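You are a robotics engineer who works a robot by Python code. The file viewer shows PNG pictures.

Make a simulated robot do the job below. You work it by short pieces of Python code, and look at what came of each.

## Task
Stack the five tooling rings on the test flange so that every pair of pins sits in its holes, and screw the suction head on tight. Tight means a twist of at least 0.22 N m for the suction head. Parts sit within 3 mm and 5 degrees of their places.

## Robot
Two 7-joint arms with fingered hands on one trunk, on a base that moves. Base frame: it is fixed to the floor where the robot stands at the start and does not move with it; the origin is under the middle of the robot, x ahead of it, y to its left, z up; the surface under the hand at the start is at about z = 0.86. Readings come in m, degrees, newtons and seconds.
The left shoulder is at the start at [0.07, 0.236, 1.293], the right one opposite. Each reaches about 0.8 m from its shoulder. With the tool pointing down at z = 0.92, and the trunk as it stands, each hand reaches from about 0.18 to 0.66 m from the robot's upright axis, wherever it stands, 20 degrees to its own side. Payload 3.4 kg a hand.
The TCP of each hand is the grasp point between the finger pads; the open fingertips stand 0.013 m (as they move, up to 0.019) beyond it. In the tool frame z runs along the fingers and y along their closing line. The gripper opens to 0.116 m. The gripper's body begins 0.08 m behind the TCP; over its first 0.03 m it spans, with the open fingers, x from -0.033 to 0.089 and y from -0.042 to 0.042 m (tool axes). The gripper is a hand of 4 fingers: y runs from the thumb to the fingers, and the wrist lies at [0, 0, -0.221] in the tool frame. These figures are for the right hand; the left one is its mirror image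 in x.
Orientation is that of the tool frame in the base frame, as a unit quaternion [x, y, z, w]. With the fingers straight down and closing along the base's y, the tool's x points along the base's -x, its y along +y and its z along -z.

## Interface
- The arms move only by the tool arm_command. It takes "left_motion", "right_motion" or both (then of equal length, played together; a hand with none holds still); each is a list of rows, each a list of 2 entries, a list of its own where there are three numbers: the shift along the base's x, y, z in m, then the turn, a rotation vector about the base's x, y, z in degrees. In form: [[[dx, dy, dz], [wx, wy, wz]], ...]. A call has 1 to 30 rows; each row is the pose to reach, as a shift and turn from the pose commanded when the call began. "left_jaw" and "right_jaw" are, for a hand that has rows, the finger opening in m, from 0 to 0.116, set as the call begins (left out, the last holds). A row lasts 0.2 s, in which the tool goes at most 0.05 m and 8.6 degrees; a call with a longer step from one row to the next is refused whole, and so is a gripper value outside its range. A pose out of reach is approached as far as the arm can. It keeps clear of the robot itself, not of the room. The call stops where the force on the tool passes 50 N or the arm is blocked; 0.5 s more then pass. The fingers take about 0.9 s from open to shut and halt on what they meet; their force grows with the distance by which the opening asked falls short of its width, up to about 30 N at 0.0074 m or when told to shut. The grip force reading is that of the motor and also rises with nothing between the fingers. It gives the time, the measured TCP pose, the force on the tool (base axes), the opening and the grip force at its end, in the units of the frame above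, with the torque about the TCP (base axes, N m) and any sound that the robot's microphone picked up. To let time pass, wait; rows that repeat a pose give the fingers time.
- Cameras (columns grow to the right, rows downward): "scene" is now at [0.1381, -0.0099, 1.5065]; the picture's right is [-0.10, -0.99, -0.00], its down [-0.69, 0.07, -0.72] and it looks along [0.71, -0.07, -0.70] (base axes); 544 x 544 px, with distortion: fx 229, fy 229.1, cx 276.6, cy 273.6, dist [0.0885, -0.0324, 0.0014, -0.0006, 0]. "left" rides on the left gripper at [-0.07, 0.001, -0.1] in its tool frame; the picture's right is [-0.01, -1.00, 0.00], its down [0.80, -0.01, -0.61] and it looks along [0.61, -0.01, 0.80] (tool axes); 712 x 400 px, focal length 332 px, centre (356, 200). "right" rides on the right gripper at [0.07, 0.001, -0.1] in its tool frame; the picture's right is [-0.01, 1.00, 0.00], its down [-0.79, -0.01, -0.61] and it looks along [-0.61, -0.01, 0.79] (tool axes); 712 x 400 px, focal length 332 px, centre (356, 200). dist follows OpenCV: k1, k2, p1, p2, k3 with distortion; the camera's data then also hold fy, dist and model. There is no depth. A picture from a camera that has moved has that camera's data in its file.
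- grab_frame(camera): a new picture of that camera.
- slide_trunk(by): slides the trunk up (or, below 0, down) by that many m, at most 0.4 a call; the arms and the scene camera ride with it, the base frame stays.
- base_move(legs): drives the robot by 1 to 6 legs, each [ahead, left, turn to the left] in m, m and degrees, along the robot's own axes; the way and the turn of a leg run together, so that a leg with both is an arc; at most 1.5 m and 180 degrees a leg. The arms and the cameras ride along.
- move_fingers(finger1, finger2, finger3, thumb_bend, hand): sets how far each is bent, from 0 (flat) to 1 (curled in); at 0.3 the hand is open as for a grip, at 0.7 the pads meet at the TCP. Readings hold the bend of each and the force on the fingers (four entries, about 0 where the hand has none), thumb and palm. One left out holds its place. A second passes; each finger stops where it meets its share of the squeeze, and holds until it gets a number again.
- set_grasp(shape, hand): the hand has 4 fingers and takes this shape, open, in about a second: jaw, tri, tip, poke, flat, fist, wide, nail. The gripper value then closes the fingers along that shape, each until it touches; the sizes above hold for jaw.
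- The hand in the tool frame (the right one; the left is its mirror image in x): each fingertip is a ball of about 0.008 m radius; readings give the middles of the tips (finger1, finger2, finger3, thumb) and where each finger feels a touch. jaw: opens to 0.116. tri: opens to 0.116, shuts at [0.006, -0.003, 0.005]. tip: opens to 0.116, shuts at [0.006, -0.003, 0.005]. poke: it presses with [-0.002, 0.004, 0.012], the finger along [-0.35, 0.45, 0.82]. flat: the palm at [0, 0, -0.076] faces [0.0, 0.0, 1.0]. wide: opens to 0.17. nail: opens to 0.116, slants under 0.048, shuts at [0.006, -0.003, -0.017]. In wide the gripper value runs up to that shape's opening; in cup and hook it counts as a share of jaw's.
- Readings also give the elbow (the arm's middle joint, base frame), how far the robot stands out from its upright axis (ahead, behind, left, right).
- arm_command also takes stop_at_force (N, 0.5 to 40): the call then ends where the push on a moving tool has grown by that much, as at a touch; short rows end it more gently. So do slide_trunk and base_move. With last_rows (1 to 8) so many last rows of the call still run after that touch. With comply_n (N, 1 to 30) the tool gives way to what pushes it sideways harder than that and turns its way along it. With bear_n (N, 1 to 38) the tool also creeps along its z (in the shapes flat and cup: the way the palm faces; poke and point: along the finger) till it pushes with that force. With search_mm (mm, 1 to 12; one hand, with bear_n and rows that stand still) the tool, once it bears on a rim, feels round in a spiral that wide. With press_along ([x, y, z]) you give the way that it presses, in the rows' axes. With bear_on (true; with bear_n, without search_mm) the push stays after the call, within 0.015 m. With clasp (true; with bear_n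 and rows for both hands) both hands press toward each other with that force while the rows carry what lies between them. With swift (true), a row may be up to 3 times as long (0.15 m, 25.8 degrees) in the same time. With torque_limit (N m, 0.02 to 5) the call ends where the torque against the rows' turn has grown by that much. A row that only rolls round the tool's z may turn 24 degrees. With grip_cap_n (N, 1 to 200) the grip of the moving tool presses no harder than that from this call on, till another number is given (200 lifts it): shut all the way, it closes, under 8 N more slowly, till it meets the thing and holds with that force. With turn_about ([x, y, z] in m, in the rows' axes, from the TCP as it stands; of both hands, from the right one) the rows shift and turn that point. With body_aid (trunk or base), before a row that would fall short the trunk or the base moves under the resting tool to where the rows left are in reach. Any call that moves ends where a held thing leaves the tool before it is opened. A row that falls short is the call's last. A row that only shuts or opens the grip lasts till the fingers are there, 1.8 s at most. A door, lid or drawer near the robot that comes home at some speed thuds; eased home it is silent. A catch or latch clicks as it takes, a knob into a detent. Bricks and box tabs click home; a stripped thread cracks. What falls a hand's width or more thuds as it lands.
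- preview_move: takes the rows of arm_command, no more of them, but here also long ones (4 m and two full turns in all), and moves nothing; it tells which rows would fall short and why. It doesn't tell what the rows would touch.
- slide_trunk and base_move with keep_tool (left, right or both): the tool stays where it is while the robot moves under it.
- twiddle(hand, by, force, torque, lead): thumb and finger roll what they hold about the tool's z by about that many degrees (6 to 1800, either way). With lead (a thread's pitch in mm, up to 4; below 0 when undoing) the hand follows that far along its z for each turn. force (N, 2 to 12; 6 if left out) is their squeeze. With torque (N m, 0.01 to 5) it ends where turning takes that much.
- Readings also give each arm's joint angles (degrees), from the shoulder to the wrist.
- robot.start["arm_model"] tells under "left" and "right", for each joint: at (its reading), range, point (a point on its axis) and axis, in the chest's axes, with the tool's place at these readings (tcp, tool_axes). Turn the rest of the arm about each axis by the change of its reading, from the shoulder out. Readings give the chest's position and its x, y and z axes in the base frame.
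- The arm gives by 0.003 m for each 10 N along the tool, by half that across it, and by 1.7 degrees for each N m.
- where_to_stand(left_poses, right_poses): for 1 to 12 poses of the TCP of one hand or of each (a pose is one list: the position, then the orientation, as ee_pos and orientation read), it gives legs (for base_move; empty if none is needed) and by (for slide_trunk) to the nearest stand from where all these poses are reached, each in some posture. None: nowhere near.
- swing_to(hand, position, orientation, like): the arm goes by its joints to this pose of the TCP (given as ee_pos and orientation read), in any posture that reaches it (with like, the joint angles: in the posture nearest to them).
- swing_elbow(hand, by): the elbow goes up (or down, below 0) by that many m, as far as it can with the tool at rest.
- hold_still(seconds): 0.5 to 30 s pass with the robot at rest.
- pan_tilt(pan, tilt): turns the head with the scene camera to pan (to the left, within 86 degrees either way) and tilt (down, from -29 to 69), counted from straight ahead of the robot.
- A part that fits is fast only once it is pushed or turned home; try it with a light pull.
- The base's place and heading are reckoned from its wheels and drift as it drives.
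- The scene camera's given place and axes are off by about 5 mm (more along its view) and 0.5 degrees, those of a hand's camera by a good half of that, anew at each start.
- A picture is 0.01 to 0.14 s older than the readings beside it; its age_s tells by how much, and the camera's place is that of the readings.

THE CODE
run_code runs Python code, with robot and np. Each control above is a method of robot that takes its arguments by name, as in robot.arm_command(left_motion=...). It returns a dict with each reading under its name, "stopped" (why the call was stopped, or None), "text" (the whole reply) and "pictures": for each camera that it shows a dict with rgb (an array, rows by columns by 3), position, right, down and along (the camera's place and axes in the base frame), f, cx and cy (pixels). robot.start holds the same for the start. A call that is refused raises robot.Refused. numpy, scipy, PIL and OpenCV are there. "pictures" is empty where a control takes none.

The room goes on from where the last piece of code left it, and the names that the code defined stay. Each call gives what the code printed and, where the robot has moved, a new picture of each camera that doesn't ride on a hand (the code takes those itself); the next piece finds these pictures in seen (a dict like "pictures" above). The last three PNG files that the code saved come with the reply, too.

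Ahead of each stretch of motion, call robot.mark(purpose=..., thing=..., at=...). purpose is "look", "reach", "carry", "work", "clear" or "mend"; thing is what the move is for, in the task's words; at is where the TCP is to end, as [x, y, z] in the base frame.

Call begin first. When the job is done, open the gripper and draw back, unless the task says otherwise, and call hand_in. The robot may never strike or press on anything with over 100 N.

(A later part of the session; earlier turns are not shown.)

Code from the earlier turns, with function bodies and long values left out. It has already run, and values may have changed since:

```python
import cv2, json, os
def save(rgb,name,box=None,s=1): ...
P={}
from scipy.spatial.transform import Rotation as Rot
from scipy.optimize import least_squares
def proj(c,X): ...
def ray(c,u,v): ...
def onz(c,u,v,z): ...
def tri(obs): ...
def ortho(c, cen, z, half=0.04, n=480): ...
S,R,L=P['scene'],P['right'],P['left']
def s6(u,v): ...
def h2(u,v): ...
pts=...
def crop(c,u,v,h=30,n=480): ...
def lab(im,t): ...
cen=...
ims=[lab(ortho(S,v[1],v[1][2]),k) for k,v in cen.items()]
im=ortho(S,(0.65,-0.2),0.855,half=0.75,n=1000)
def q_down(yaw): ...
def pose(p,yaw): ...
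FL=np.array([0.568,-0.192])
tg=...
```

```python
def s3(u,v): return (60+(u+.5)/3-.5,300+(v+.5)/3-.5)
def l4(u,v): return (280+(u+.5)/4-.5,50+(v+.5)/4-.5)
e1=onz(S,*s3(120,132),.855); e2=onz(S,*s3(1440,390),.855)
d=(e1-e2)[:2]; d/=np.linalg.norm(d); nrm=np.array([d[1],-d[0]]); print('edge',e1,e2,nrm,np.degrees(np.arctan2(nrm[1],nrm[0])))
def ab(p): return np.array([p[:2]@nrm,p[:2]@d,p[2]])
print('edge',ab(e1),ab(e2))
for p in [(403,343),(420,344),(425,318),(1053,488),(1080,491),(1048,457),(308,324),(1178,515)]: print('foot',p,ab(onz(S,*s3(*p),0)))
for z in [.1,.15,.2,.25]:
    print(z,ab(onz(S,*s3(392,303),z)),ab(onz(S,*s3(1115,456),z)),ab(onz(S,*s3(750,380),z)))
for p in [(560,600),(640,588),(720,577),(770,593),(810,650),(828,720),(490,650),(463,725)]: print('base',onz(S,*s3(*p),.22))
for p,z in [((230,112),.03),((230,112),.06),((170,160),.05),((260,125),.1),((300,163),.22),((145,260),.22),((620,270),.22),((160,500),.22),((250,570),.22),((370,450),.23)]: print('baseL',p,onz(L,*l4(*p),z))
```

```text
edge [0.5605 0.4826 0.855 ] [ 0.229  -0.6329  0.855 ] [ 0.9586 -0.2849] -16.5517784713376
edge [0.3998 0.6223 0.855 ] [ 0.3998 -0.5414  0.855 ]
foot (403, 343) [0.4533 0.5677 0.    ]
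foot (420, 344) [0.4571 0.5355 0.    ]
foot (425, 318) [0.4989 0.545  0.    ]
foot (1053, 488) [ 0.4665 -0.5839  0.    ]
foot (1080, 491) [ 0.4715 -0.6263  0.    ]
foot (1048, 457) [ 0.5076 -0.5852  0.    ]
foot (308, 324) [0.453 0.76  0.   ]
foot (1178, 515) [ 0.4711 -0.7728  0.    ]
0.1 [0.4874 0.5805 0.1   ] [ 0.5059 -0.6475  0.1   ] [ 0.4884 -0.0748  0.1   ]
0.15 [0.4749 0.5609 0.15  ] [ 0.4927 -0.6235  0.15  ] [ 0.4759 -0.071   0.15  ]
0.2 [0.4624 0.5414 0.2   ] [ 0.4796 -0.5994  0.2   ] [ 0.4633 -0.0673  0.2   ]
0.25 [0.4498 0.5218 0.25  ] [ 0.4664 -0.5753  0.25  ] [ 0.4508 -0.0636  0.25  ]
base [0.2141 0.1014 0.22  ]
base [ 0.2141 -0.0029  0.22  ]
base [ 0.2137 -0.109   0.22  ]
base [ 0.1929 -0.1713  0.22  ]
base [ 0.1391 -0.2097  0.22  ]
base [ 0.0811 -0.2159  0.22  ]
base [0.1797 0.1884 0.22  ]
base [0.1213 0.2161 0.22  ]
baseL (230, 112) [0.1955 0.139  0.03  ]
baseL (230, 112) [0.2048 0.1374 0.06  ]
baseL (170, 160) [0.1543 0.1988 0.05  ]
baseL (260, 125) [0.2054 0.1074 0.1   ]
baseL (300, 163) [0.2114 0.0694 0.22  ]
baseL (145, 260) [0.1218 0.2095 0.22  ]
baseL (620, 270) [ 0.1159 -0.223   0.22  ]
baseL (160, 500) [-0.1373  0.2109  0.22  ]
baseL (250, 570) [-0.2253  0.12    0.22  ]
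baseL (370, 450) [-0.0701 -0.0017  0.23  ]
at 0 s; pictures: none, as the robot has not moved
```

```python
AM=robot.start['arm_model']
def fk(hand,q,full=False):
    m=AM[hand]; Rm=np.eye(3); t=np.zeros(3); pts=[]; axs=[]
    for i in range(7):
        a=np.array(m['axis'][i]); a=a/np.linalg.norm(a); p=np.array(m['point'][i])
        pts.append(Rm@p+t); axs.append(Rm@a)
        Ri=Rot.from_rotvec(a*np.radians(q[i]-m['at'][i])).as_matrix()
        t=Rm@(p-Ri@p)+t; Rm=Rm@Ri
    out=(Rm@np.array(m['tcp'])+t, Rm@np.array(m['tool_axes']).T)
    return out+(np.array(pts),np.array(axs)) if full else out
for q4 in [2,10,20,30,40,60,90,120,144]:
    q=list(AM['right']['at']); q[3]=q4
    _,_,pp,_=fk('right',q,True); print(q4,np.linalg.norm(pp[5]-pp[1]))
T={k:ab(np.array([*v,0]))[:2] for k,v in tg.items()}; T['flange']=ab(np.array([*FL,0]))[:2]
print(T)
for phi in [0,20,30,40,50,60,75]:
    ph=np.radians(phi); ext=0.107*(np.cos(ph)+np.sin(ph))+0.11
    a0=0.46-0.025-ext
    sh=np.array([0.0667*np.cos(ph)+0.235*np.sin(ph),0.0667*np.sin(ph)-0.235*np.cos(ph)])
    for bs in [-0.2,-0.07,0.05]:
        s=np.array([a0+sh[0],bs]); print(phi,'base a,b',round(a0,3),round(bs-sh[1],3),'sh',s,{k:round(float(np.linalg.norm(v-s)),3) for k,v in T.items()})
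```

```text
2 0.5778805687900971
10 0.579775034731079
20 0.5781817846023791
30 0.5722000385118196
40 0.5618756975993278
60 0.5285491044412974
90 0.4490211631514614
120 0.3391340648849982
144 0.2345632242202914
{'grey': array([ 0.5258, -0.165 ]), 'blue': array([ 0.913 , -0.2816]), 'green': array([ 0.8124, -0.1007]), 'head': array([ 0.8798, -0.1871]), 'red': array([0.909 , 0.1533]), 'yellow': array([0.6799, 0.2255]), 'flange': array([ 0.5992, -0.0222])}
0 base a,b 0.218 0.035 sh [ 0.2847 -0.2   ] {'grey': 0.244, 'blue': 0.634, 'green': 0.537, 'head': 0.595, 'red': 0.717, 'yellow': 0.581, 'flange': 0.361}
0 base a,b 0.218 0.165 sh [ 0.2847 -0.07  ] {'grey': 0.259, 'blue': 0.663, 'green': 0.529, 'head': 0.606, 'red': 0.663, 'yellow': 0.494, 'flange': 0.318}
0 base a,b 0.218 0.285 sh [0.2847 0.05  ] {'grey': 0.323, 'blue': 0.71, 'green': 0.549, 'head': 0.641, 'red': 0.633, 'yellow': 0.432, 'flange': 0.323}
20 base a,b 0.188 -0.002 sh [ 0.3309 -0.2   ] {'grey': 0.198, 'blue': 0.588, 'green': 0.492, 'head': 0.549, 'red': 0.677, 'yellow': 0.55, 'flange': 0.322}
20 base a,b 0.188 0.128 sh [ 0.3309 -0.07  ] {'grey': 0.217, 'blue': 0.619, 'green': 0.482, 'head': 0.561, 'red': 0.62, 'yellow': 0.457, 'flange': 0.272}
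20 base a,b 0.188 0.248 sh [0.3309 0.05  ] {'grey': 0.29, 'blue': 0.67, 'green': 0.505, 'head': 0.598, 'red': 0.587, 'yellow': 0.391, 'flange': 0.278}
30 base a,b 0.179 -0.03 sh [ 0.3541 -0.2   ] {'grey': 0.175, 'blue': 0.565, 'green': 0.469, 'head': 0.526, 'red': 0.658, 'yellow': 0.536, 'flange': 0.303}
30 base a,b 0.179 0.1 sh [ 0.3541 -0.07  ] {'grey': 0.196, 'blue': 0.598, 'green': 0.459, 'head': 0.539, 'red': 0.598, 'yellow': 0.44, 'flange': 0.25}
30 base a,b 0.179 0.22 sh [0.3541 0.05  ] {'grey': 0.275, 'blue': 0.65, 'green': 0.482, 'head': 0.577, 'red': 0.564, 'yellow': 0.37, 'flange': 0.255}
40 base a,b 0.174 -0.063 sh [ 0.3764 -0.2   ] {'grey': 0.153, 'blue': 0.543, 'green': 0.447, 'head': 0.504, 'red': 0.639, 'yellow': 0.523, 'flange': 0.285}
40 base a,b 0.174 0.067 sh [ 0.3764 -0.07  ] {'grey': 0.177, 'blue': 0.577, 'green': 0.437, 'head': 0.517, 'red': 0.578, 'yellow': 0.424, 'flange': 0.228}
40 base a,b 0.174 0.187 sh [0.3764 0.05  ] {'grey': 0.262, 'blue': 0.631, 'green': 0.461, 'head': 0.556, 'red': 0.543, 'yellow': 0.351, 'flange': 0.234}
50 base a,b 0.174 -0.1 sh [ 0.3971 -0.2   ] {'grey': 0.133, 'blue': 0.522, 'green': 0.427, 'head': 0.483, 'red': 0.622, 'yellow': 0.511, 'flange': 0.269}
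50 base a,b 0.174 0.03 sh [ 0.3971 -0.07  ] {'grey': 0.16, 'blue': 0.558, 'green': 0.416, 'head': 0.497, 'red': 0.558, 'yellow': 0.409, 'flange': 0.208}
50 base a,b 0.174 0.15 sh [0.3971 0.05  ] {'grey': 0.251, 'blue': 0.613, 'green': 0.442, 'head': 0.538, 'red': 0.522, 'yellow': 0.333, 'flange': 0.215}
60 base a,b 0.179 -0.14 sh [ 0.4157 -0.2   ] {'grey': 0.116, 'blue': 0.504, 'green': 0.409, 'head': 0.464, 'red': 0.607, 'yellow': 0.501, 'flange': 0.255}
60 base a,b 0.179 -0.01 sh [ 0.4157 -0.07  ] {'grey': 0.145, 'blue': 0.54, 'green': 0.398, 'head': 0.479, 'red': 0.541, 'yellow': 0.396, 'flange': 0.19}
60 base a,b 0.179 0.11 sh [0.4157 0.05  ] {'grey': 0.242, 'blue': 0.598, 'green': 0.424, 'head': 0.521, 'red': 0.504, 'yellow': 0.317, 'flange': 0.197}
75 base a,b 0.194 -0.204 sh [ 0.4382 -0.2   ] {'grey': 0.094, 'blue': 0.482, 'green': 0.387, 'head': 0.442, 'red': 0.589, 'yellow': 0.489, 'flange': 0.24}
75 base a,b 0.194 -0.074 sh [ 0.4382 -0.07  ] {'grey': 0.129, 'blue': 0.52, 'green': 0.375, 'head': 0.457, 'red': 0.521, 'yellow': 0.382, 'flange': 0.168}
75 base a,b 0.194 0.046 sh [0.4382 0.05  ] {'grey': 0.232, 'blue': 0.579, 'green': 0.403, 'head': 0.501, 'red': 0.482, 'yellow': 0.299, 'flange': 0.176}
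at 0 s; pictures: none, as the robot has not moved
```

```python
from scipy.interpolate import PchipInterpolator
last=dict(robot.start)
def upd(r):
    global last
    last={**last,**{k:v for k,v in r.items() if k!='pictures'}}; return r
def cur(h='right'): return np.array(last[h+'_ee_pos']),Rot.from_quat(last[h+'_orientation'])
R0=Rot.from_quat([0,1,0,0])
def yaw_of(Rr):
    x=Rr.apply([-1,0,0]); return np.degrees(np.arctan2(x[1],x[0]))
def Rd(yaw): return Rot.from_euler('z',yaw,degrees=True)*R0
def rows_via(wps,dyaw=None,Rend=None,step=0.042,astep=8.0,minrows=2,yawprof=(0,1),h='right'):
    """wps: positions to pass; dyaw: signed turn about z; Rend: exact final orientation"""
    p0,Rc=cur(h); W=np.array([p0]+[np.array(w,float) for w in wps])
    s=np.r_[0,np.cumsum(np.maximum(np.linalg.norm(np.diff(W,axis=0),axis=1),1e-6))]; s/=s[-1]
    f=PchipInterpolator(s,W) if len(W)>2 else (lambda u: W[0]+np.outer(u,W[1]-W[0]))
    dyaw=dyaw or 0.
    res=np.zeros(3) if Rend is None else (Rend*(Rot.from_euler('z',dyaw,degrees=True)*Rc).inv()).as_rotvec()
    for n in range(minrows,200):
        t=np.arange(n+1)/n; e=min(.25,2.0/n)
        u=np.where(t<e,t*t/(2*e*(1-e)),np.where(t>1-e,1-(1-t)**2/(2*e*(1-e)),(t-e/2)/(1-e)))
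        Pp=f(u); w=np.clip((u-yawprof[0])/(yawprof[1]-yawprof[0]),0,1)
        Rs=[Rot.from_rotvec(res*k)*Rot.from_euler('z',dyaw*k,degrees=True) for k in w]
        da=max(np.degrees((Rs[i+1]*Rs[i].inv()).magnitude()) for i in range(n))
        if np.linalg.norm(np.diff(Pp,axis=0),axis=1).max()<=step and da<=astep: break
    return [[[float(x) for x in Pp[i]-p0],[float(x) for x in Rs[i].as_rotvec(degrees=True)]] for i in range(1,n+1)]
def wrap(a): return (a+180)%360-180
def rows_to(wps,yaw,dyaw=None,**k):
    if dyaw is None: dyaw=wrap(yaw-yaw_of(cur()[1]))
    return rows_via(wps,dyaw,Rd(yaw),**k)
def brief(r):
    print('t',r.get('t'),'stopped',r.get('stopped'),'pos',r.get('right_ee_pos'),'yaw %.2f'%yaw_of(Rot.from_quat(r['right_orientation'])),'tilt',np.degrees(Rot.from_quat(r['right_orientation']).apply([0,0,1])[:2]).round(2),'F',r.get('right_force'),'T',r.get('right_wrist_torque'),'w',r.get('right_width'),'gf',r.get('right_grip_force'),'q',r.get('right_joint angles'),'elbow',r.get('right_elbow'))
    known=('t:','left_','right_','trunk travel','robot x','stands out','chest','head pan')
    for l in r['text'].split('\n'):
        if not l.startswith(known): print('  >>',l)
def arm(rows,**k):
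    r=upd(robot.arm_command(right_motion=rows,**k)); brief(r); return r
V={}
def snap(name,cam='right',s=2,out=True):
    r=robot.grab_frame(camera=cam); c=dict(r['pictures'][cam]); upd(r)
    c['tcp']=np.array(last['right_ee_pos']); c['q']=np.array(last['right_orientation']); c['tips']=np.array(last['right_fingertips']); c['base']=np.array(last['robot x, y, heading'])
    V[name]=c
    if out: save(c['rgb'],name+'.png',None,s)
    return c
snap('v0',out=False)
rows=rows_to([[0.452,-0.311,1.09]],30)
print(len(rows)); print(robot.preview_move(right_motion=rows)['text'])
robot.mark(purpose='reach',thing='grey tooling ring',at=[0.457,-0.308,0.872])
r=arm(rows,right_jaw=0.09)
c=snap('v1'); print(r['text']); print({k:v for k,v in c.items() if k!='rgb'})
```

```text
7
every row is in reach
right fingertips at the last pose, as now bent (base frame): [[0.4, -0.263, 1.086], [0.433, -0.244, 1.086], [0.499, -0.358, 1.086], [0.466, -0.377, 1.086]]
t 2.8 stopped None pos [0.4505, -0.312, 1.0927] yaw 30.02 tilt [-0.17  0.19] F [0.0, 0.4, 0.3] T [-0.01, -0.01, -0.02] w 0.091 gf 0.0 q [-35.5, 128.0, 25.7, 108.6, -64.4, 66.8, 93.2] elbow [0.1947, -0.4449, 1.4241]
  >> right joints allow a turn about the tool's z of: [90.0, -270.0]
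t: 2.8
left_ee_pos: [0.5405, 0.0662, 1.2683]
left_orientation: [0.0, 1.0, 0.001, -0.001]
left_force: [0.7, 0.0, 0.0]
left_wrist_torque: [-0.03, 0.0, -0.04]
left_width: 0.1158
left_grip_force: 0.2
left_shape: jaw
left_bend: [0.3, 0.3, 0.3, 0.3]
left_finger forces: [0.0, 0.0, 0.1, 0.1, 0.0, 0.0]
left_fingertips: [[-0.0185, 0.0662, 0.0051], [0.0193, 0.0656, 0.0048], [0.0184, -0.0663, 0.0047], [-0.0188, -0.0661, 0.0052]]
left_joint angles: [104.5, 10.6, -73.6, 57.4, -87.8, 113.6, -40.8]
left_elbow: [0.3334, 0.2606, 1.3657]
right_ee_pos: [0.4505, -0.312, 1.0927]
right_orientation: [-0.259, 0.966, 0.002, -0.001]
right_force: [0.0, 0.4, 0.3]
right_wrist_torque: [-0.01, -0.01, -0.02]
right_width: 0.091
right_grip_force: 0.0
right_shape: jaw
right_bend: [0.39, 0.39, 0.39, 0.39]
right_finger forces: [0.0, 0.0, 0.1, 0.0, 0.1, 0.0]
right_fingertips: [[0.0193, 0.0527, 0.0049], [-0.0192, 0.0536, 0.0039], [-0.0189, -0.0524, 0.005], [0.0182, -0.053, 0.0045]]
right_joint angles: [-35.5, 128.0, 25.7, 108.6, -64.4, 66.8, 93.2]
right_elbow: [0.1947, -0.4449, 1.4241]
right joints allow a turn about the tool's z of: [90.0, -270.0]
trunk travel left (down, up): [-0.8, 0.14]
robot x, y, heading: [0.0029, -0.0002, -0.2]
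stands out: [0.636, 0.263, 0.332, 0.523]
chest position: [0.0038, -0.0008, 1.2923]
chest axes: [[1.0, 0.0, -0.003], [0.0, 1.0, 0.001], [0.003, -0.001, 1.0]]
head pan, tilt: [-5.8, 44.0]
{'position': array([ 0.3892, -0.3473,  1.1931]), 'right': array([-0.492 ,  0.8706,  0.0029]), 'down': array([0.6924, 0.3893, 0.6075]), 'along': array([ 0.5278,  0.3009, -0.7943]), 'f': 332.0, 'cx': 356.0, 'cy': 200.0, 'age_s': 0.021, 'tcp': array([ 0.4505, -0.312 ,  1.0927]), 'q': array([-0.259,  0.966,  0.002, -0.001]), 'tips': array([[ 0.0193,  0.0527,  0.0049],
       [-0.0192,  0.0536,  0.0039],
       [-0.0189, -0.0524,  0.005 ],
       [ 0.0182, -0.053 ,  0.0045]]), 'base': array([ 0.0029, -0.0002, -0.2   ])}
at 3 s; pictures: scene, v1.png
```

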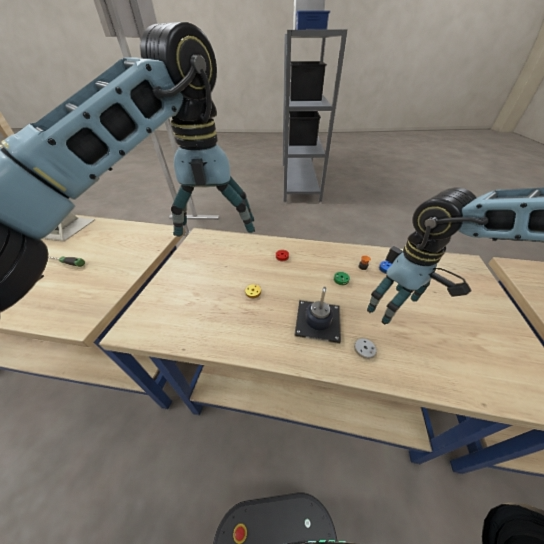

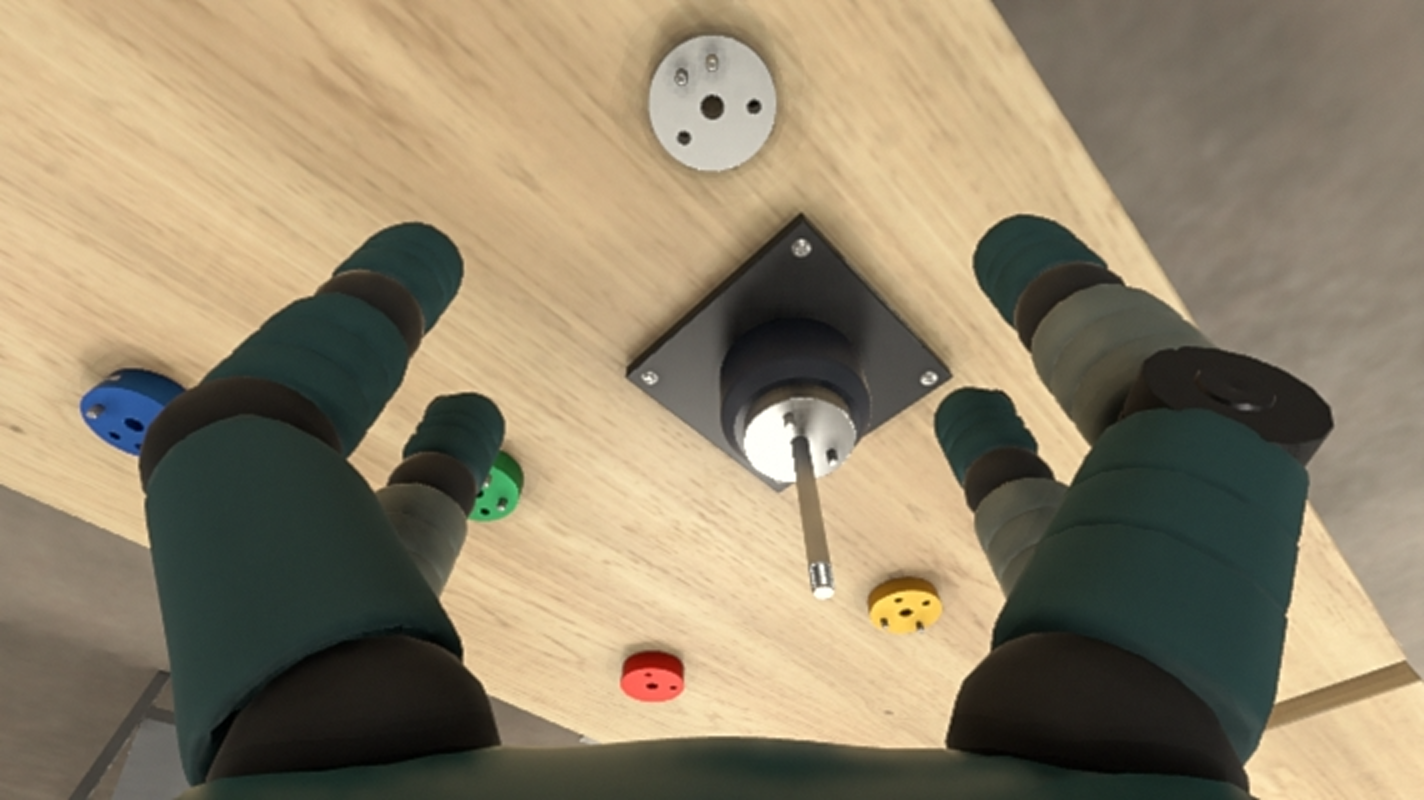

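```python
def zoom(c,u,v,h=40,n=720,grid=10):
    u=int(round(u));v=int(round(v)); k=n/(2*h)
    im=crop(c,u,v,h,n).copy()
    for x in range((u-h)//grid*grid+grid,u+h,grid):
        X=int(round((x-u+h)*k)); cv2.line(im,(X,0),(X,8),(255,0,255),1); cv2.putText(im,str(x),(X-12,22),0,.4,(255,0,255),1)
    for y in range((v-h)//grid*grid+grid,v+h,grid):
        Y=int(round((y-v+h)*k)); cv2.line(im,(0,Y),(8,Y),(255,0,255),1); cv2.putText(im,str(y),(10,Y+4),0,.4,(255,0,255),1)
    print('zoom origin',u-h,v-h,'scale',k)
    return im
save(np.hstack([zoom(V['v1'],356,52,45),zoom(V['v1'],402,250,60)]),'a.png')
save(np.hstack([zoom(V['v0'],337,90,30),zoom(V['v0'],412,185,36)]),'b.png')
save(np.hstack([zoom(L,612,77,30),zoom(V['v1'],452,302,30)]),'c.png')
```

```text
zoom origin 311 7 scale 8.0
zoom origin 342 190 scale 6.0
zoom origin 307 60 scale 12.0
zoom origin 376 149 scale 10.0
zoom origin 582 47 scale 12.0
zoom origin 422 272 scale 12.0
at 3 s; pictures: a.png, b.png, c.png
```

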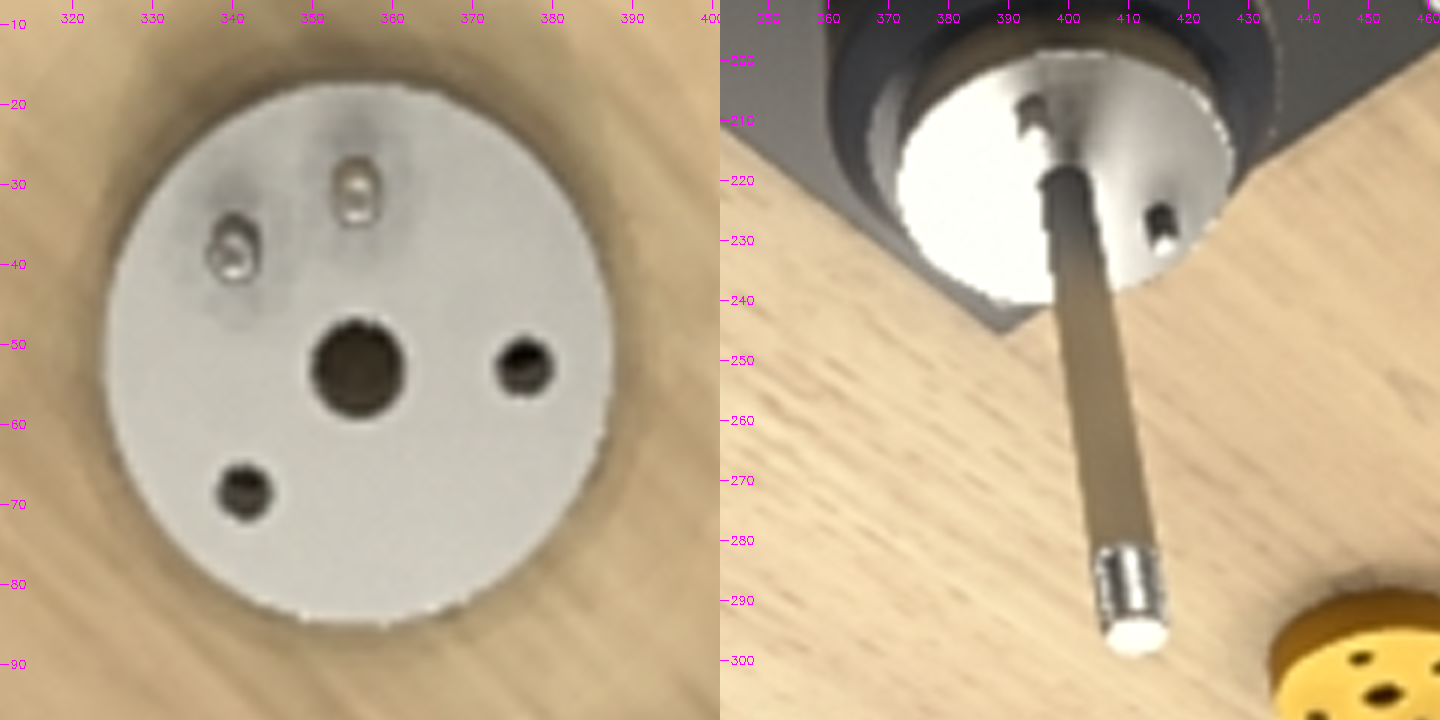

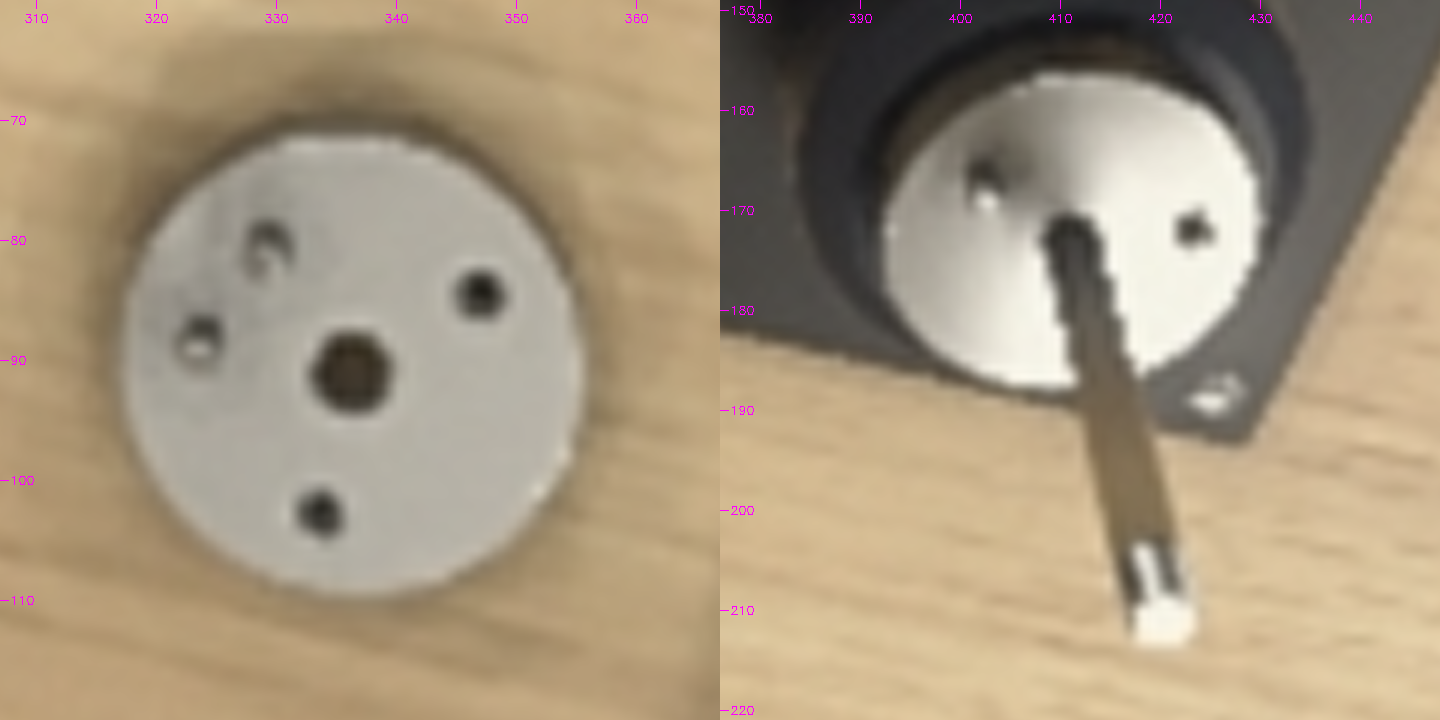

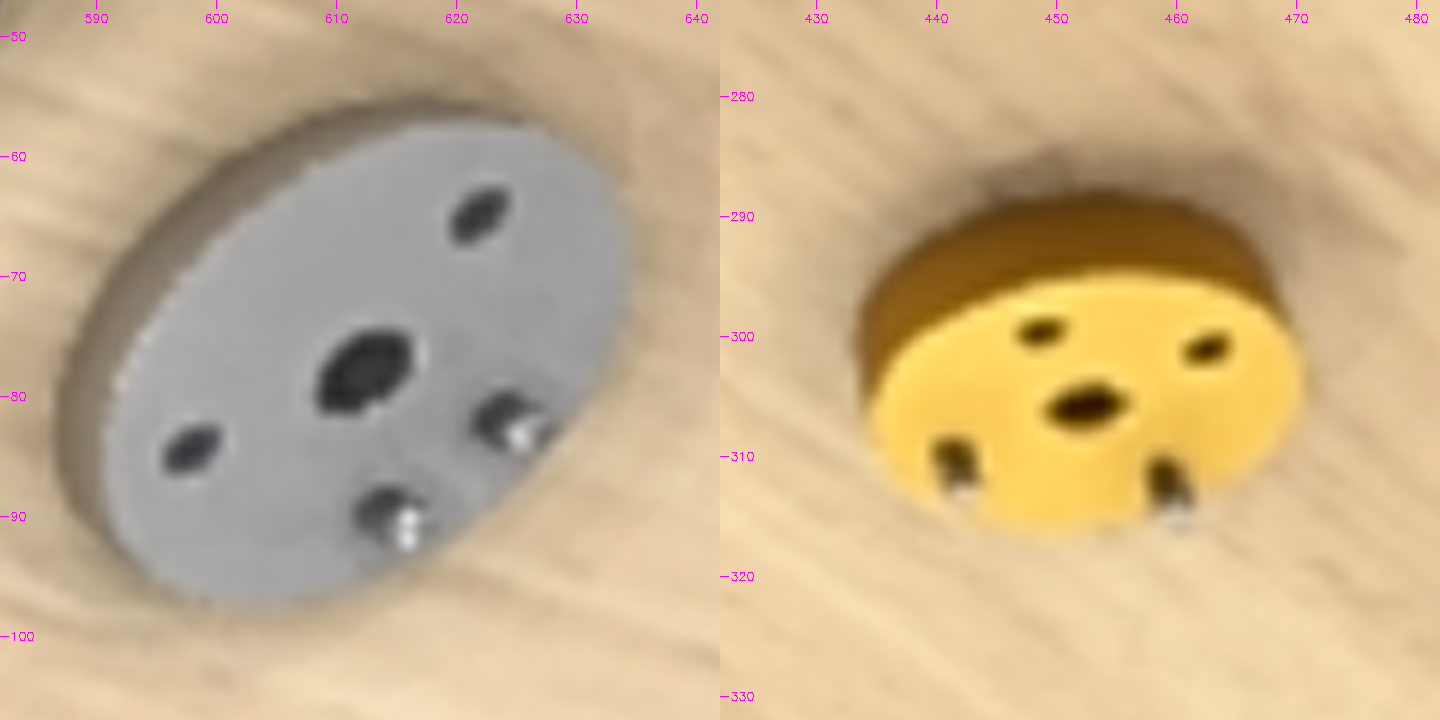

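```python
v0,v1=V['v0'],V['v1']
def z_(o,k,x,y,right=False): return (o[0]+(x-(720 if right else 0))/k,o[1]+y/k)
A1=lambda x,y:z_((311,7),8,x,y); A2=lambda x,y:z_((342,190),6,x,y,1); B1=lambda x,y:z_((307,60),12,x,y); B2=lambda x,y:z_((376,149),10,x,y,1); C1=lambda x,y:z_((582,47),12,x,y)
F={'gc':(B1(352,372),A1(358,368)),'gh1':(B1(480,294),A1(525,367)),'gh2':(B1(321,513),A1(245,492)),'ptop':(B2(1165,623),A2(1136,637)),'pin1b':(B2(984,181),A2(1031,108)),'pin2b':(B2(1192,229),A2(1160,214))}
for k,(a,b) in F.items(): print(k,tri([(v0,*a),(v1,*b)]),tri([(v0,*a),(v1,*b)])[0])
for z in [.86,.865,.87]:
    print(z,onz(v1,*A1(358,368),z),onz(v0,*B1(352,372),z),'dia',np.linalg.norm(onz(v1,*A1(104,365),z)-onz(v1,*A1(614,365),z)))
# thickness from left cam
pt=onz(L,*C1(190,262),.867); 
for t in [.006,.008,.01,.012]: print(t,(proj(L,pt-[0,0,t])-[582,47])*12)
pt=onz(v1,452,294.7,.87)
for t in [.01,.012,.014,.016]: print(t,proj(v1,pt-[0,0,t]))
```

```text
gc (array([ 0.4579, -0.3077,  0.8614]), [array([0.2, 0.3]), array([-0.1, -0.6])]) [ 0.4579 -0.3077  0.8614]
gh1 (array([ 0.4478, -0.291 ,  0.8628]), [array([0.3, 0.4]), array([-0.1, -0.7])]) [ 0.4478 -0.291   0.8628]
gh2 (array([ 0.4769, -0.3127,  0.8605]), [array([0.3, 0.4]), array([-0.1, -0.8])]) [ 0.4769 -0.3127  0.8605]
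ptop (array([ 0.5669, -0.1927,  1.0218]), [array([-0.2,  0.8]), array([ 0.8, -1. ])]) [ 0.5669 -0.1927  1.0218]
pin1b (array([ 0.5562, -0.2068,  0.9255]), [array([-0. ,  0.4]), array([ 0.3, -0.5])]) [ 0.5562 -0.2068  0.9255]
pin2b (array([ 0.5647, -0.1737,  0.9264]), [array([-0. ,  0.4]), array([ 0.2, -0.5])]) [ 0.5647 -0.1737  0.9264]
0.86 [ 0.4586 -0.3072  0.86  ] [ 0.4579 -0.3081  0.86  ] dia 0.060116292514634385
0.865 [ 0.4576 -0.3078  0.865 ] [ 0.4561 -0.3078  0.865 ] dia 0.059213916463679246
0.87 [ 0.4565 -0.3084  0.87  ] [ 0.4544 -0.3075  0.87  ] dia 0.05831154041272405
0.006 [162.0906 247.1143]
0.008 [152.7347 242.37  ]
0.01 [143.4394 237.6565]
0.012 [134.2043 232.9735]
0.01 [450.535  289.4835]
0.012 [450.2483 288.4552]
0.014 [449.9633 287.4331]
0.016 [449.68  286.417]
at 3 s; pictures: none, as the robot has not moved
```

```python
r=arm(rows_to([[0.4572,-0.3078,0.915]],30),right_jaw=0.082)
c=snap('v2'); print(c['tips'])
s=snap('s2','scene',out=False); save(s['rgb'],'s2.png',(280,260,440,380),6)
```

```text
t 4.5 stopped None pos [0.4564, -0.3065, 0.9155] yaw 30.02 tilt [ 0.2 -0.3] F [0.0, -0.1, 0.6] T [-0.04, 0.01, 0.01] w 0.0813 gf 0.2 q [-64.9, 137.5, 24.8, 99.4, -73.8, 42.1, 99.0] elbow [0.2725, -0.4113, 1.3604]
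  >> right joints allow a turn about the tool's z of: [80.0, -270.0]
[[ 0.0189  0.0488  0.005 ]
 [-0.0193  0.0483  0.004 ]
 [-0.0184 -0.0484  0.0051]
 [ 0.0192 -0.0493  0.0046]]
at 4 s; pictures: scene, v2.png, s2.png
```

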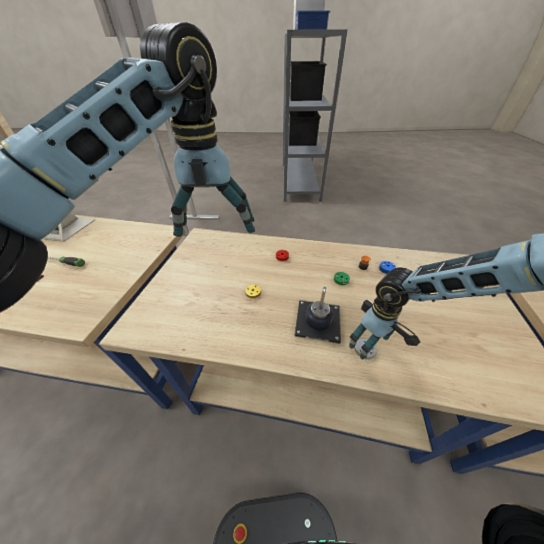

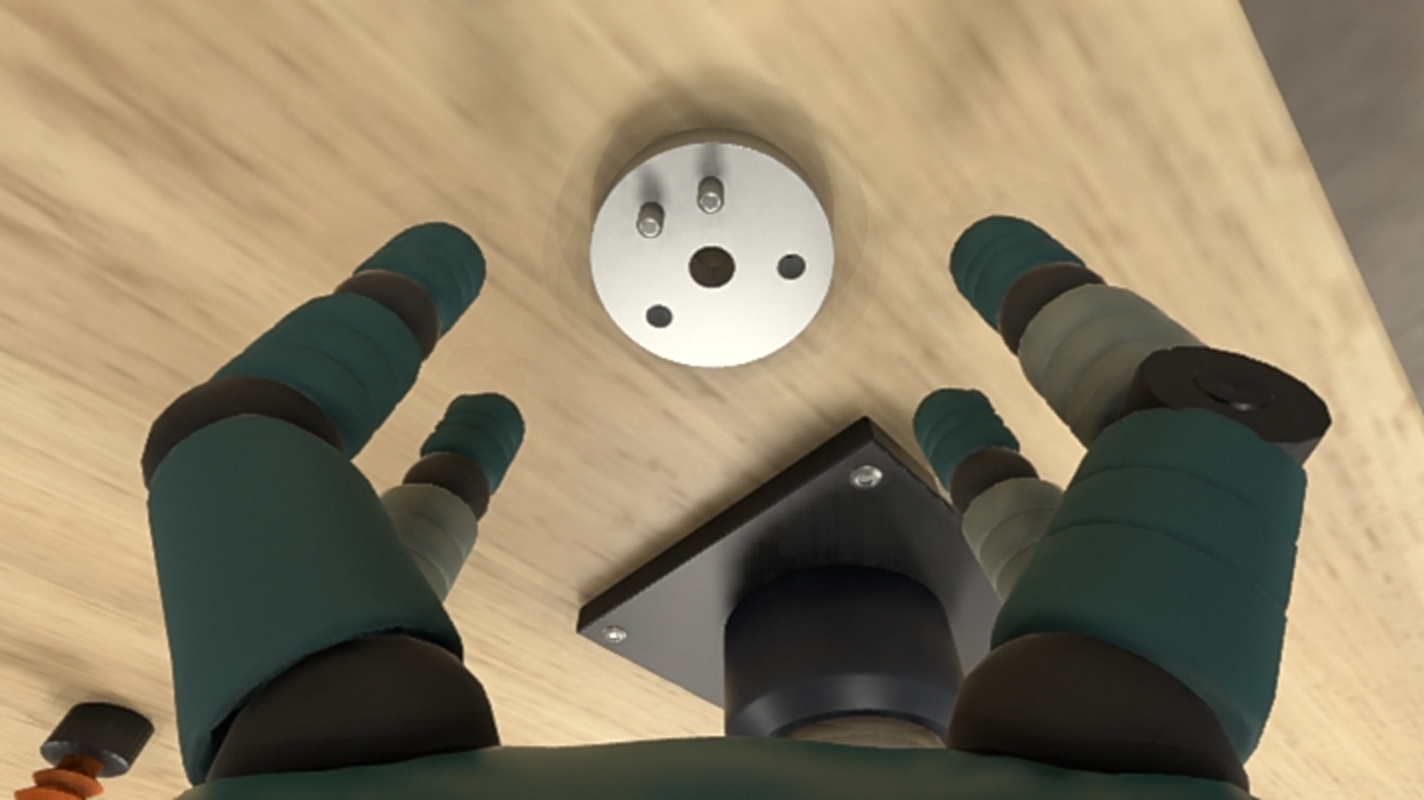

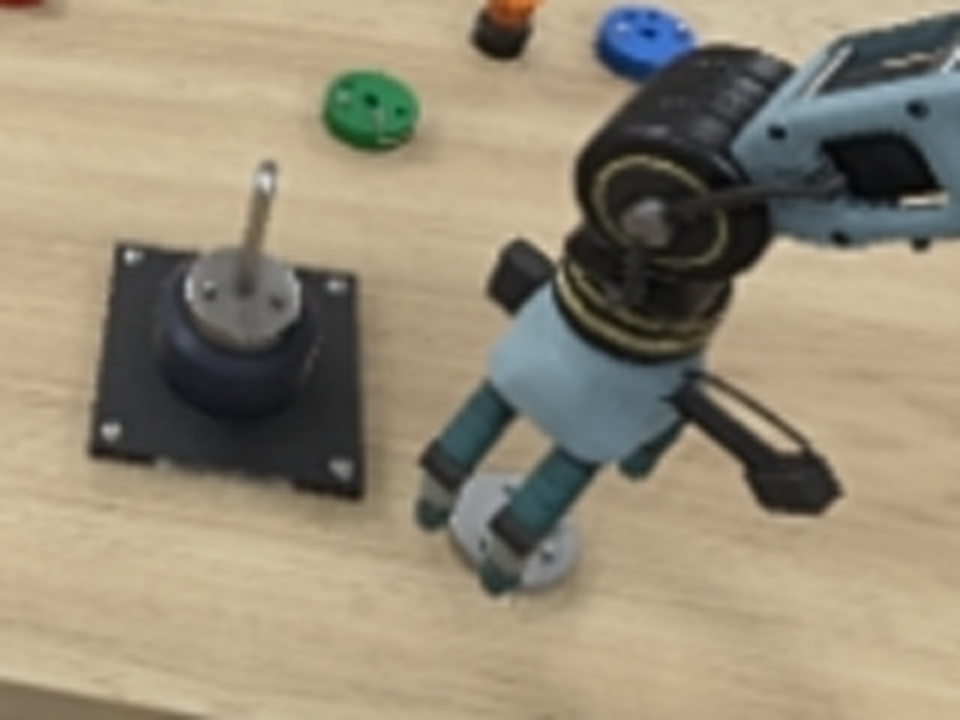

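```python
from scipy.ndimage import map_coordinates
def samp(c,uv,ch=None):
    im=c['rgb'].astype(float)
    return np.stack([map_coordinates(im[...,k],[uv[...,1],uv[...,0]],order=3,mode='nearest') for k in range(3)],-1)
def circ(cen,r,th): return np.asarray(cen)+r*np.stack([np.cos(th),np.sin(th),0*th],-1)
def edges(c,cen,r,th,w=3.0):
    p=proj(c,circ(cen,r,th)); t=proj(c,circ(cen,r,th+1e-3))-p; t/=np.linalg.norm(t,axis=1)[:,None]; n=np.stack([t[:,1],-t[:,0]],1)
    s=np.arange(-w,w+.01,.25); I=samp(c,p[:,None]+n[:,None]*s[None,:,None])
    g=np.linalg.norm(I[:,4:]-I[:,:-4],axis=-1); sm=s[2:-2]; out=[]
    for i in range(len(th)):
        j=g[i].argmax(); lo,hi=max(j-4,0),min(j+5,len(sm)); ww=np.maximum(g[i,lo:hi]-.5*g[i,j],0)
        out.append(p[i]+n[i]*(ww@sm[lo:hi]/ww.sum()))
    return np.array(out),g.max(1)
def onz_many(c,uv,z):
    d=c['along']+((uv[:,0]-c['cx'])/c['f'])[:,None]*c['right']+((uv[:,1]-c['cy'])/c['f'])[:,None]*c['down']
    return c['position']+d*((z-c['position'][2])/d[:,2])[:,None]
def fitcirc(c,cen,r,th=None,w=3.0,it=3,fixr=False):
    cen=np.array(cen,float); th=np.linspace(0,2*np.pi,48,endpoint=False) if th is None else th
    for k in range(it):
        e,g=edges(c,cen,r,th,w if k==0 else min(w,2.0)); X=onz_many(c,e,cen[2])[:,:2]
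        s=least_squares(lambda p:(np.linalg.norm(X-p[:2],axis=1)-(r if fixr else p[2]))*1e3,[*cen[:2],r],loss='soft_l1',f_scale=.15,x_scale=1e-3)
        cen[:2]=s.x[:2]; r=r if fixr else s.x[2]
    return cen,r,np.median(abs(s.fun)),e
v2=V['v2']
OBS={}
for nm,c,ctr,h1,h2_ in [('v0',v0,B1(352,372),B1(480,294),B1(321,513)),('v1',v1,A1(358,368),A1(525,367),A1(245,492)),('v2',v2,h2(712,267),h2(791,266),h2(659,316))]:
    for k,p,r in [('gc',ctr,.0053),('gh1',h1,.0032),('gh2',h2_,.0032),('grim',ctr,.03)]:
        ce,rr,res,e=fitcirc(c,onz(c,*p,.864),r,w=2.5)
        print(nm,k,ce,round(rr,5),round(res,3)); OBS[(nm,k)]=proj(c,ce)
for k in ['gc','gh1','gh2','grim']: print(k,tri([(V[n],*OBS[(n,k)]) for n in ['v0','v1','v2']]))
im=cv2.resize(v2['rgb'],None,fx=4,fy=4,interpolation=cv2.INTER_CUBIC)
for t in v2['tips']:
    X=v2['tcp']+Rot.from_quat(v2['q']).apply(t); d=X-v2['position']; d/=np.linalg.norm(d); a=np.cross(d,[0,1,0]); a/=np.linalg.norm(a); b=np.cross(d,a)
    for th in np.linspace(0,6.28,40):
        p=(proj(v2,X+.008*(a*np.cos(th)+b*np.sin(th)))+.5)*4-.5; cv2.circle(im,(int(round(p[0])),int(round(p[1]))),1,(255,0,255),-1)
save(im,'a.png',(720,200,2160,1000))
```

```text
v0 gc [ 0.4566 -0.308   0.864 ] 0.00513 0.113
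v0 gh1 [ 0.447  -0.2914  0.864 ] 0.00286 0.066
v0 gh2 [ 0.475  -0.3129  0.864 ] 0.00282 0.141
v0 grim [ 0.4565 -0.3079  0.864 ] 0.02932 0.116
v1 gc [ 0.458  -0.3076  0.864 ] 0.00539 0.042
v1 gh1 [ 0.4483 -0.2908  0.864 ] 0.00316 0.061
v1 gh2 [ 0.4767 -0.3126  0.864 ] 0.00316 0.059
v1 grim [ 0.4579 -0.3077  0.864 ] 0.02956 0.064
v2 gc [ 0.4604 -0.3052  0.864 ] 0.00574 0.026
v2 gh1 [ 0.4504 -0.2879  0.864 ] 0.00349 0.029
v2 gh2 [ 0.4795 -0.3104  0.864 ] 0.00346 0.028
v2 grim [ 0.4603 -0.3052  0.864 ] 0.03032 0.032
gc (array([ 0.4556, -0.3078,  0.8722]), [array([-0.2,  1.2]), array([ 1.1, -0.2]), array([ 0. , -2.7])])
gh1 (array([ 0.4463, -0.2914,  0.8718]), [array([-0.1,  1.2]), array([ 1.1, -0.1]), array([ 0.2, -2.9])])
gh2 (array([ 0.4734, -0.3127,  0.8731]), [array([-0.3,  1.2]), array([ 1.3, -0.4]), array([ 0. , -2.2])])
grim (array([ 0.4556, -0.3078,  0.8721]), [array([-0.2,  1.2]), array([ 1.2, -0.1]), array([ 0. , -2.8])])
at 4 s; pictures: a.png
```

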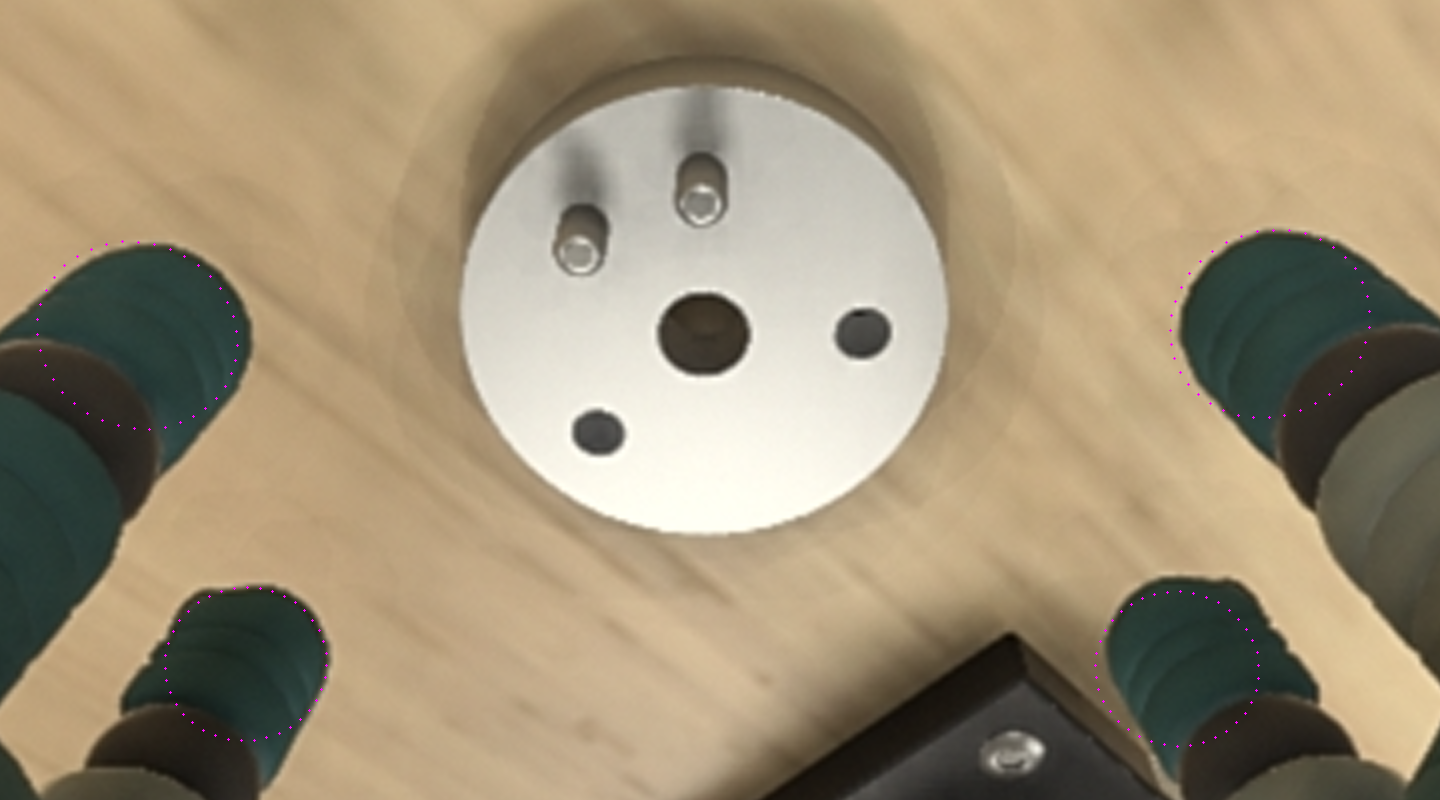

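```python
def cam_in_tool(c):
    Rt=Rot.from_quat(c['q']).as_matrix(); return Rt.T@(c['position']-c['tcp']), Rt.T@np.stack([c['right'],c['down'],c['along']],1)
for n in ['v0','v1','v2']: print(cam_in_tool(V[n])[0],cam_in_tool(V[n])[1].ravel())
PT0=np.mean([cam_in_tool(V[n])[0] for n in ['v0','v1','v2']],0); RT0=Rot.from_matrix(np.mean([cam_in_tool(V[n])[1] for n in ['v0','v1','v2']],0)).as_matrix()
MOUNT=np.zeros(6)
def fix(c,m=None,e=None):
    m=MOUNT if m is None else m
    Rc=Rot.from_matrix(np.stack([c['right'],c['down'],c['along']],1)).as_matrix(); Rt=Rc@RT0.T; tcp=c['position']-Rt@PT0
    if e is not None: Rt=Rot.from_rotvec(e[3:]).as_matrix()@Rt; tcp=tcp+e[:3]
    Rn=Rt@Rot.from_rotvec(m[3:]).as_matrix()@RT0
    return dict(c,position=tcp+Rt@(PT0+m[:3]),right=Rn[:,0],down=Rn[:,1],along=Rn[:,2],Rt=Rt,T=tcp)
CO=[]; PO=[]; FE={}   # circle obs, point obs, features
def addc(view,name,guess,r,th=None,w=2.5,fixr=False):
    c=fix(V[view]); ce,rr,res,e=fitcirc(c,guess,r,th,w,fixr=fixr)
    CO[:]=[o for o in CO if o[:2]!=(view,name)]; CO.append((view,name,e)); FE.setdefault(name,np.r_[ce,rr]); print(view,name,ce,round(rr,5),round(res,3)); return ce
def addp(view,name,uv,z,sig=.5):
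    PO[:]=[o for o in PO if o[:2]!=(view,name)]; PO.append((view,name,np.array(uv),sig)); FE.setdefault(name,onz(fix(V[view]),*uv,z))
EXTRA=[]
def BA(verbose=True):
    global MOUNT,EV
    views=sorted({o[0] for o in CO+PO}); names=sorted({o[1] for o in CO+PO}); idx={};k=6+6*len(views)
    for n in names: idx[n]=slice(k,k+len(FE[n])); k+=len(FE[n])
    x0=np.r_[MOUNT,np.zeros(6*len(views)),np.concatenate([FE[n] for n in names])]
    def f(x,rep=False):
        cs={v:fix(V[v],x[:6],x[6+6*i:12+6*i]) for i,v in enumerate(views)}
        r=[x[:3]/.003,x[3:6]/np.radians(.35)]+[np.r_[x[6+6*i:9+6*i]/.0003,x[9+6*i:12+6*i]/np.radians(.08)] for i in range(len(views))]
        for v,n,e in CO:
            p=x[idx[n]]; c=cs[v]; X=onz_many(c,e,p[2]); d=(np.linalg.norm(X[:,:2]-p[:2],axis=1)-p[3])*c['f']/((p[:3]-c['position'])@c['along'])
            sg=.5 if p[3]>.02 else 1.0
            r.append(d/sg)
            if rep: print(v,n,'rms px %.2f'%np.sqrt(np.mean(d**2)))
        for v,n,uv,sg in PO:
            d=proj(cs[v],x[idx[n]][:3])-uv; r.append(d/sg)
            if rep: print(v,n,d)
        for g in EXTRA: r.append(np.atleast_1d(g(x[:6],{n:x[idx[n]] for n in names})))
        for n in names: r.append((x[idx[n]]-x0[idx[n]])/.05)
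        return np.concatenate(r)
    s=least_squares(f,x0,x_scale=1e-3,loss='soft_l1',f_scale=2.)
    sd=np.sqrt(np.diag(np.linalg.pinv(s.jac.T@s.jac)))
    MOUNT=s.x[:6].copy(); EV={v:s.x[6+6*i:12+6*i] for i,v in enumerate(views)}
    if verbose: f(s.x,True)
    print('mount mm',MOUNT[:3]*1e3,sd[:3]*1e3,'deg',np.degrees(MOUNT[3:]),np.degrees(sd[3:6]))
    for v in views: print(v,EV[v][:3]*1e3,np.degrees(EV[v][3:]))
    for n in names: FE[n]=s.x[idx[n]].copy(); print(n,FE[n],(sd[idx[n]]*1e3).round(2))
for nm in ['v0','v1','v2']:
    for k,r in [('gc',.0053),('gh1',.0032),('gh2',.0032),('grim',.029)]: addc(nm,k,onz(V[nm],*OBS[(nm,k)],.871),r)
for nm,p in [('v0',B2(1165,623)),('v1',A2(1136,637))]: addp(nm,'ptop',p,1.022,.7)
for k in ['pin1b','pin2b']:
    addp('v0',k,F[k][0],.927,.7); addp('v1',k,F[k][1],.927,.7)
BA()
save(np.hstack([zoom(v0,385,112,14,360,5),zoom(v0,454,132,14,360,5),zoom(v0,364,175,14,360,5),zoom(v1,400,122,14,360,5)]),'a.png')
save(np.hstack([zoom(v1,465,189,14,360,5),zoom(v1,324,189,14,360,5),zoom(v2,433,238,14,360,5),zoom(v2,307,317,14,360,5)]),'b.png')
```

```text
[ 0.0708 -0.0014 -0.101 ] [-0.0098 -0.7953 -0.606   0.9999 -0.0064 -0.0078  0.0023 -0.6061  0.7953]
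[ 0.0708  0.0005 -0.1003] [-0.0095 -0.7937 -0.6082  1.     -0.0066 -0.007   0.0015 -0.6082  0.7937]
[ 0.0703  0.0005 -0.1014] [-0.0118 -0.7953 -0.606   0.9999 -0.0098 -0.0066 -0.0007 -0.6059  0.7955]
v0 gc [ 0.4542 -0.3075  0.871 ] 0.00505 0.108
v0 gh1 [ 0.4448 -0.2911  0.871 ] 0.00282 0.068
v0 gh2 [ 0.4723 -0.3124  0.871 ] 0.00278 0.139
v0 grim [ 0.4541 -0.3075  0.871 ] 0.02891 0.117
v1 gc [ 0.4565 -0.3085  0.871 ] 0.00528 0.041
v1 gh1 [ 0.447 -0.292  0.871] 0.00309 0.058
v1 gh2 [ 0.4749 -0.3134  0.871 ] 0.00309 0.059
v1 grim [ 0.4564 -0.3085  0.871 ] 0.02894 0.059
v2 gc [ 0.4574 -0.3068  0.871 ] 0.00548 0.024
v2 gh1 [ 0.4479 -0.2903  0.871 ] 0.00333 0.027
v2 gh2 [ 0.4757 -0.3118  0.871 ] 0.0033 0.026
v2 grim [ 0.4573 -0.3068  0.871 ] 0.02893 0.033
v0 gc rms px 0.26
v0 gh1 rms px 0.29
v0 gh2 rms px 0.30
v0 grim rms px 0.13
v1 gc rms px 0.16
v1 gh1 rms px 0.20
v1 gh2 rms px 0.17
v1 grim rms px 0.12
v2 gc rms px 0.17
v2 gh1 rms px 0.19
v2 gh2 rms px 0.18
v2 grim rms px 0.13
v0 ptop [-0.0615  0.2382]
v1 ptop [ 0.0913 -0.1191]
v0 pin1b [ 0.0029 -0.288 ]
v1 pin1b [-0.0815  0.1697]
v0 pin2b [ 0.0118 -0.3162]
v1 pin2b [-0.0966  0.1896]
mount mm [-0.7226  0.3691  0.1804] [1.8813 1.9166 2.9632] deg [-0.1908 -0.3641 -0.0065] [0.1365 0.1302 0.3268]
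v0 [ 0.0109 -0.0127  0.0047] [-0.009  -0.0014  0.0037]
v1 [0.0266 0.1732 0.0086] [ 0.0474 -0.0098 -0.0018]
v2 [-0.0384 -0.1595 -0.0138] [-0.0226  0.0062 -0.0021]
gc [ 0.4581 -0.3056  0.8718  0.0054] [1.79 1.71 3.14 0.07]
gh1 [ 0.4486 -0.2891  0.8719  0.0032] [1.75 1.71 3.12 0.06]
gh2 [ 0.4765 -0.3104  0.8715  0.0032] [1.81 1.72 3.11 0.06]
grim [ 0.4581 -0.3055  0.8717  0.0289] [1.77 1.71 3.06 0.11]
pin1b [ 0.5569 -0.2055  0.9297] [2.86 2.32 4.71]
pin2b [ 0.5654 -0.1726  0.9307] [2.82 2.44 4.48]
ptop [ 0.5685 -0.1912  1.0242] [2.42 2.15 3.53]
zoom origin 371 98 scale 12.857142857142858
zoom origin 440 118 scale 12.857142857142858
zoom origin 350 161 scale 12.857142857142858
zoom origin 386 108 scale 12.857142857142858
zoom origin 451 175 scale 12.857142857142858
zoom origin 310 175 scale 12.857142857142858
zoom origin 419 224 scale 12.857142857142858
zoom origin 293 303 scale 12.857142857142858
at 4 s; pictures: a.png, b.png
```

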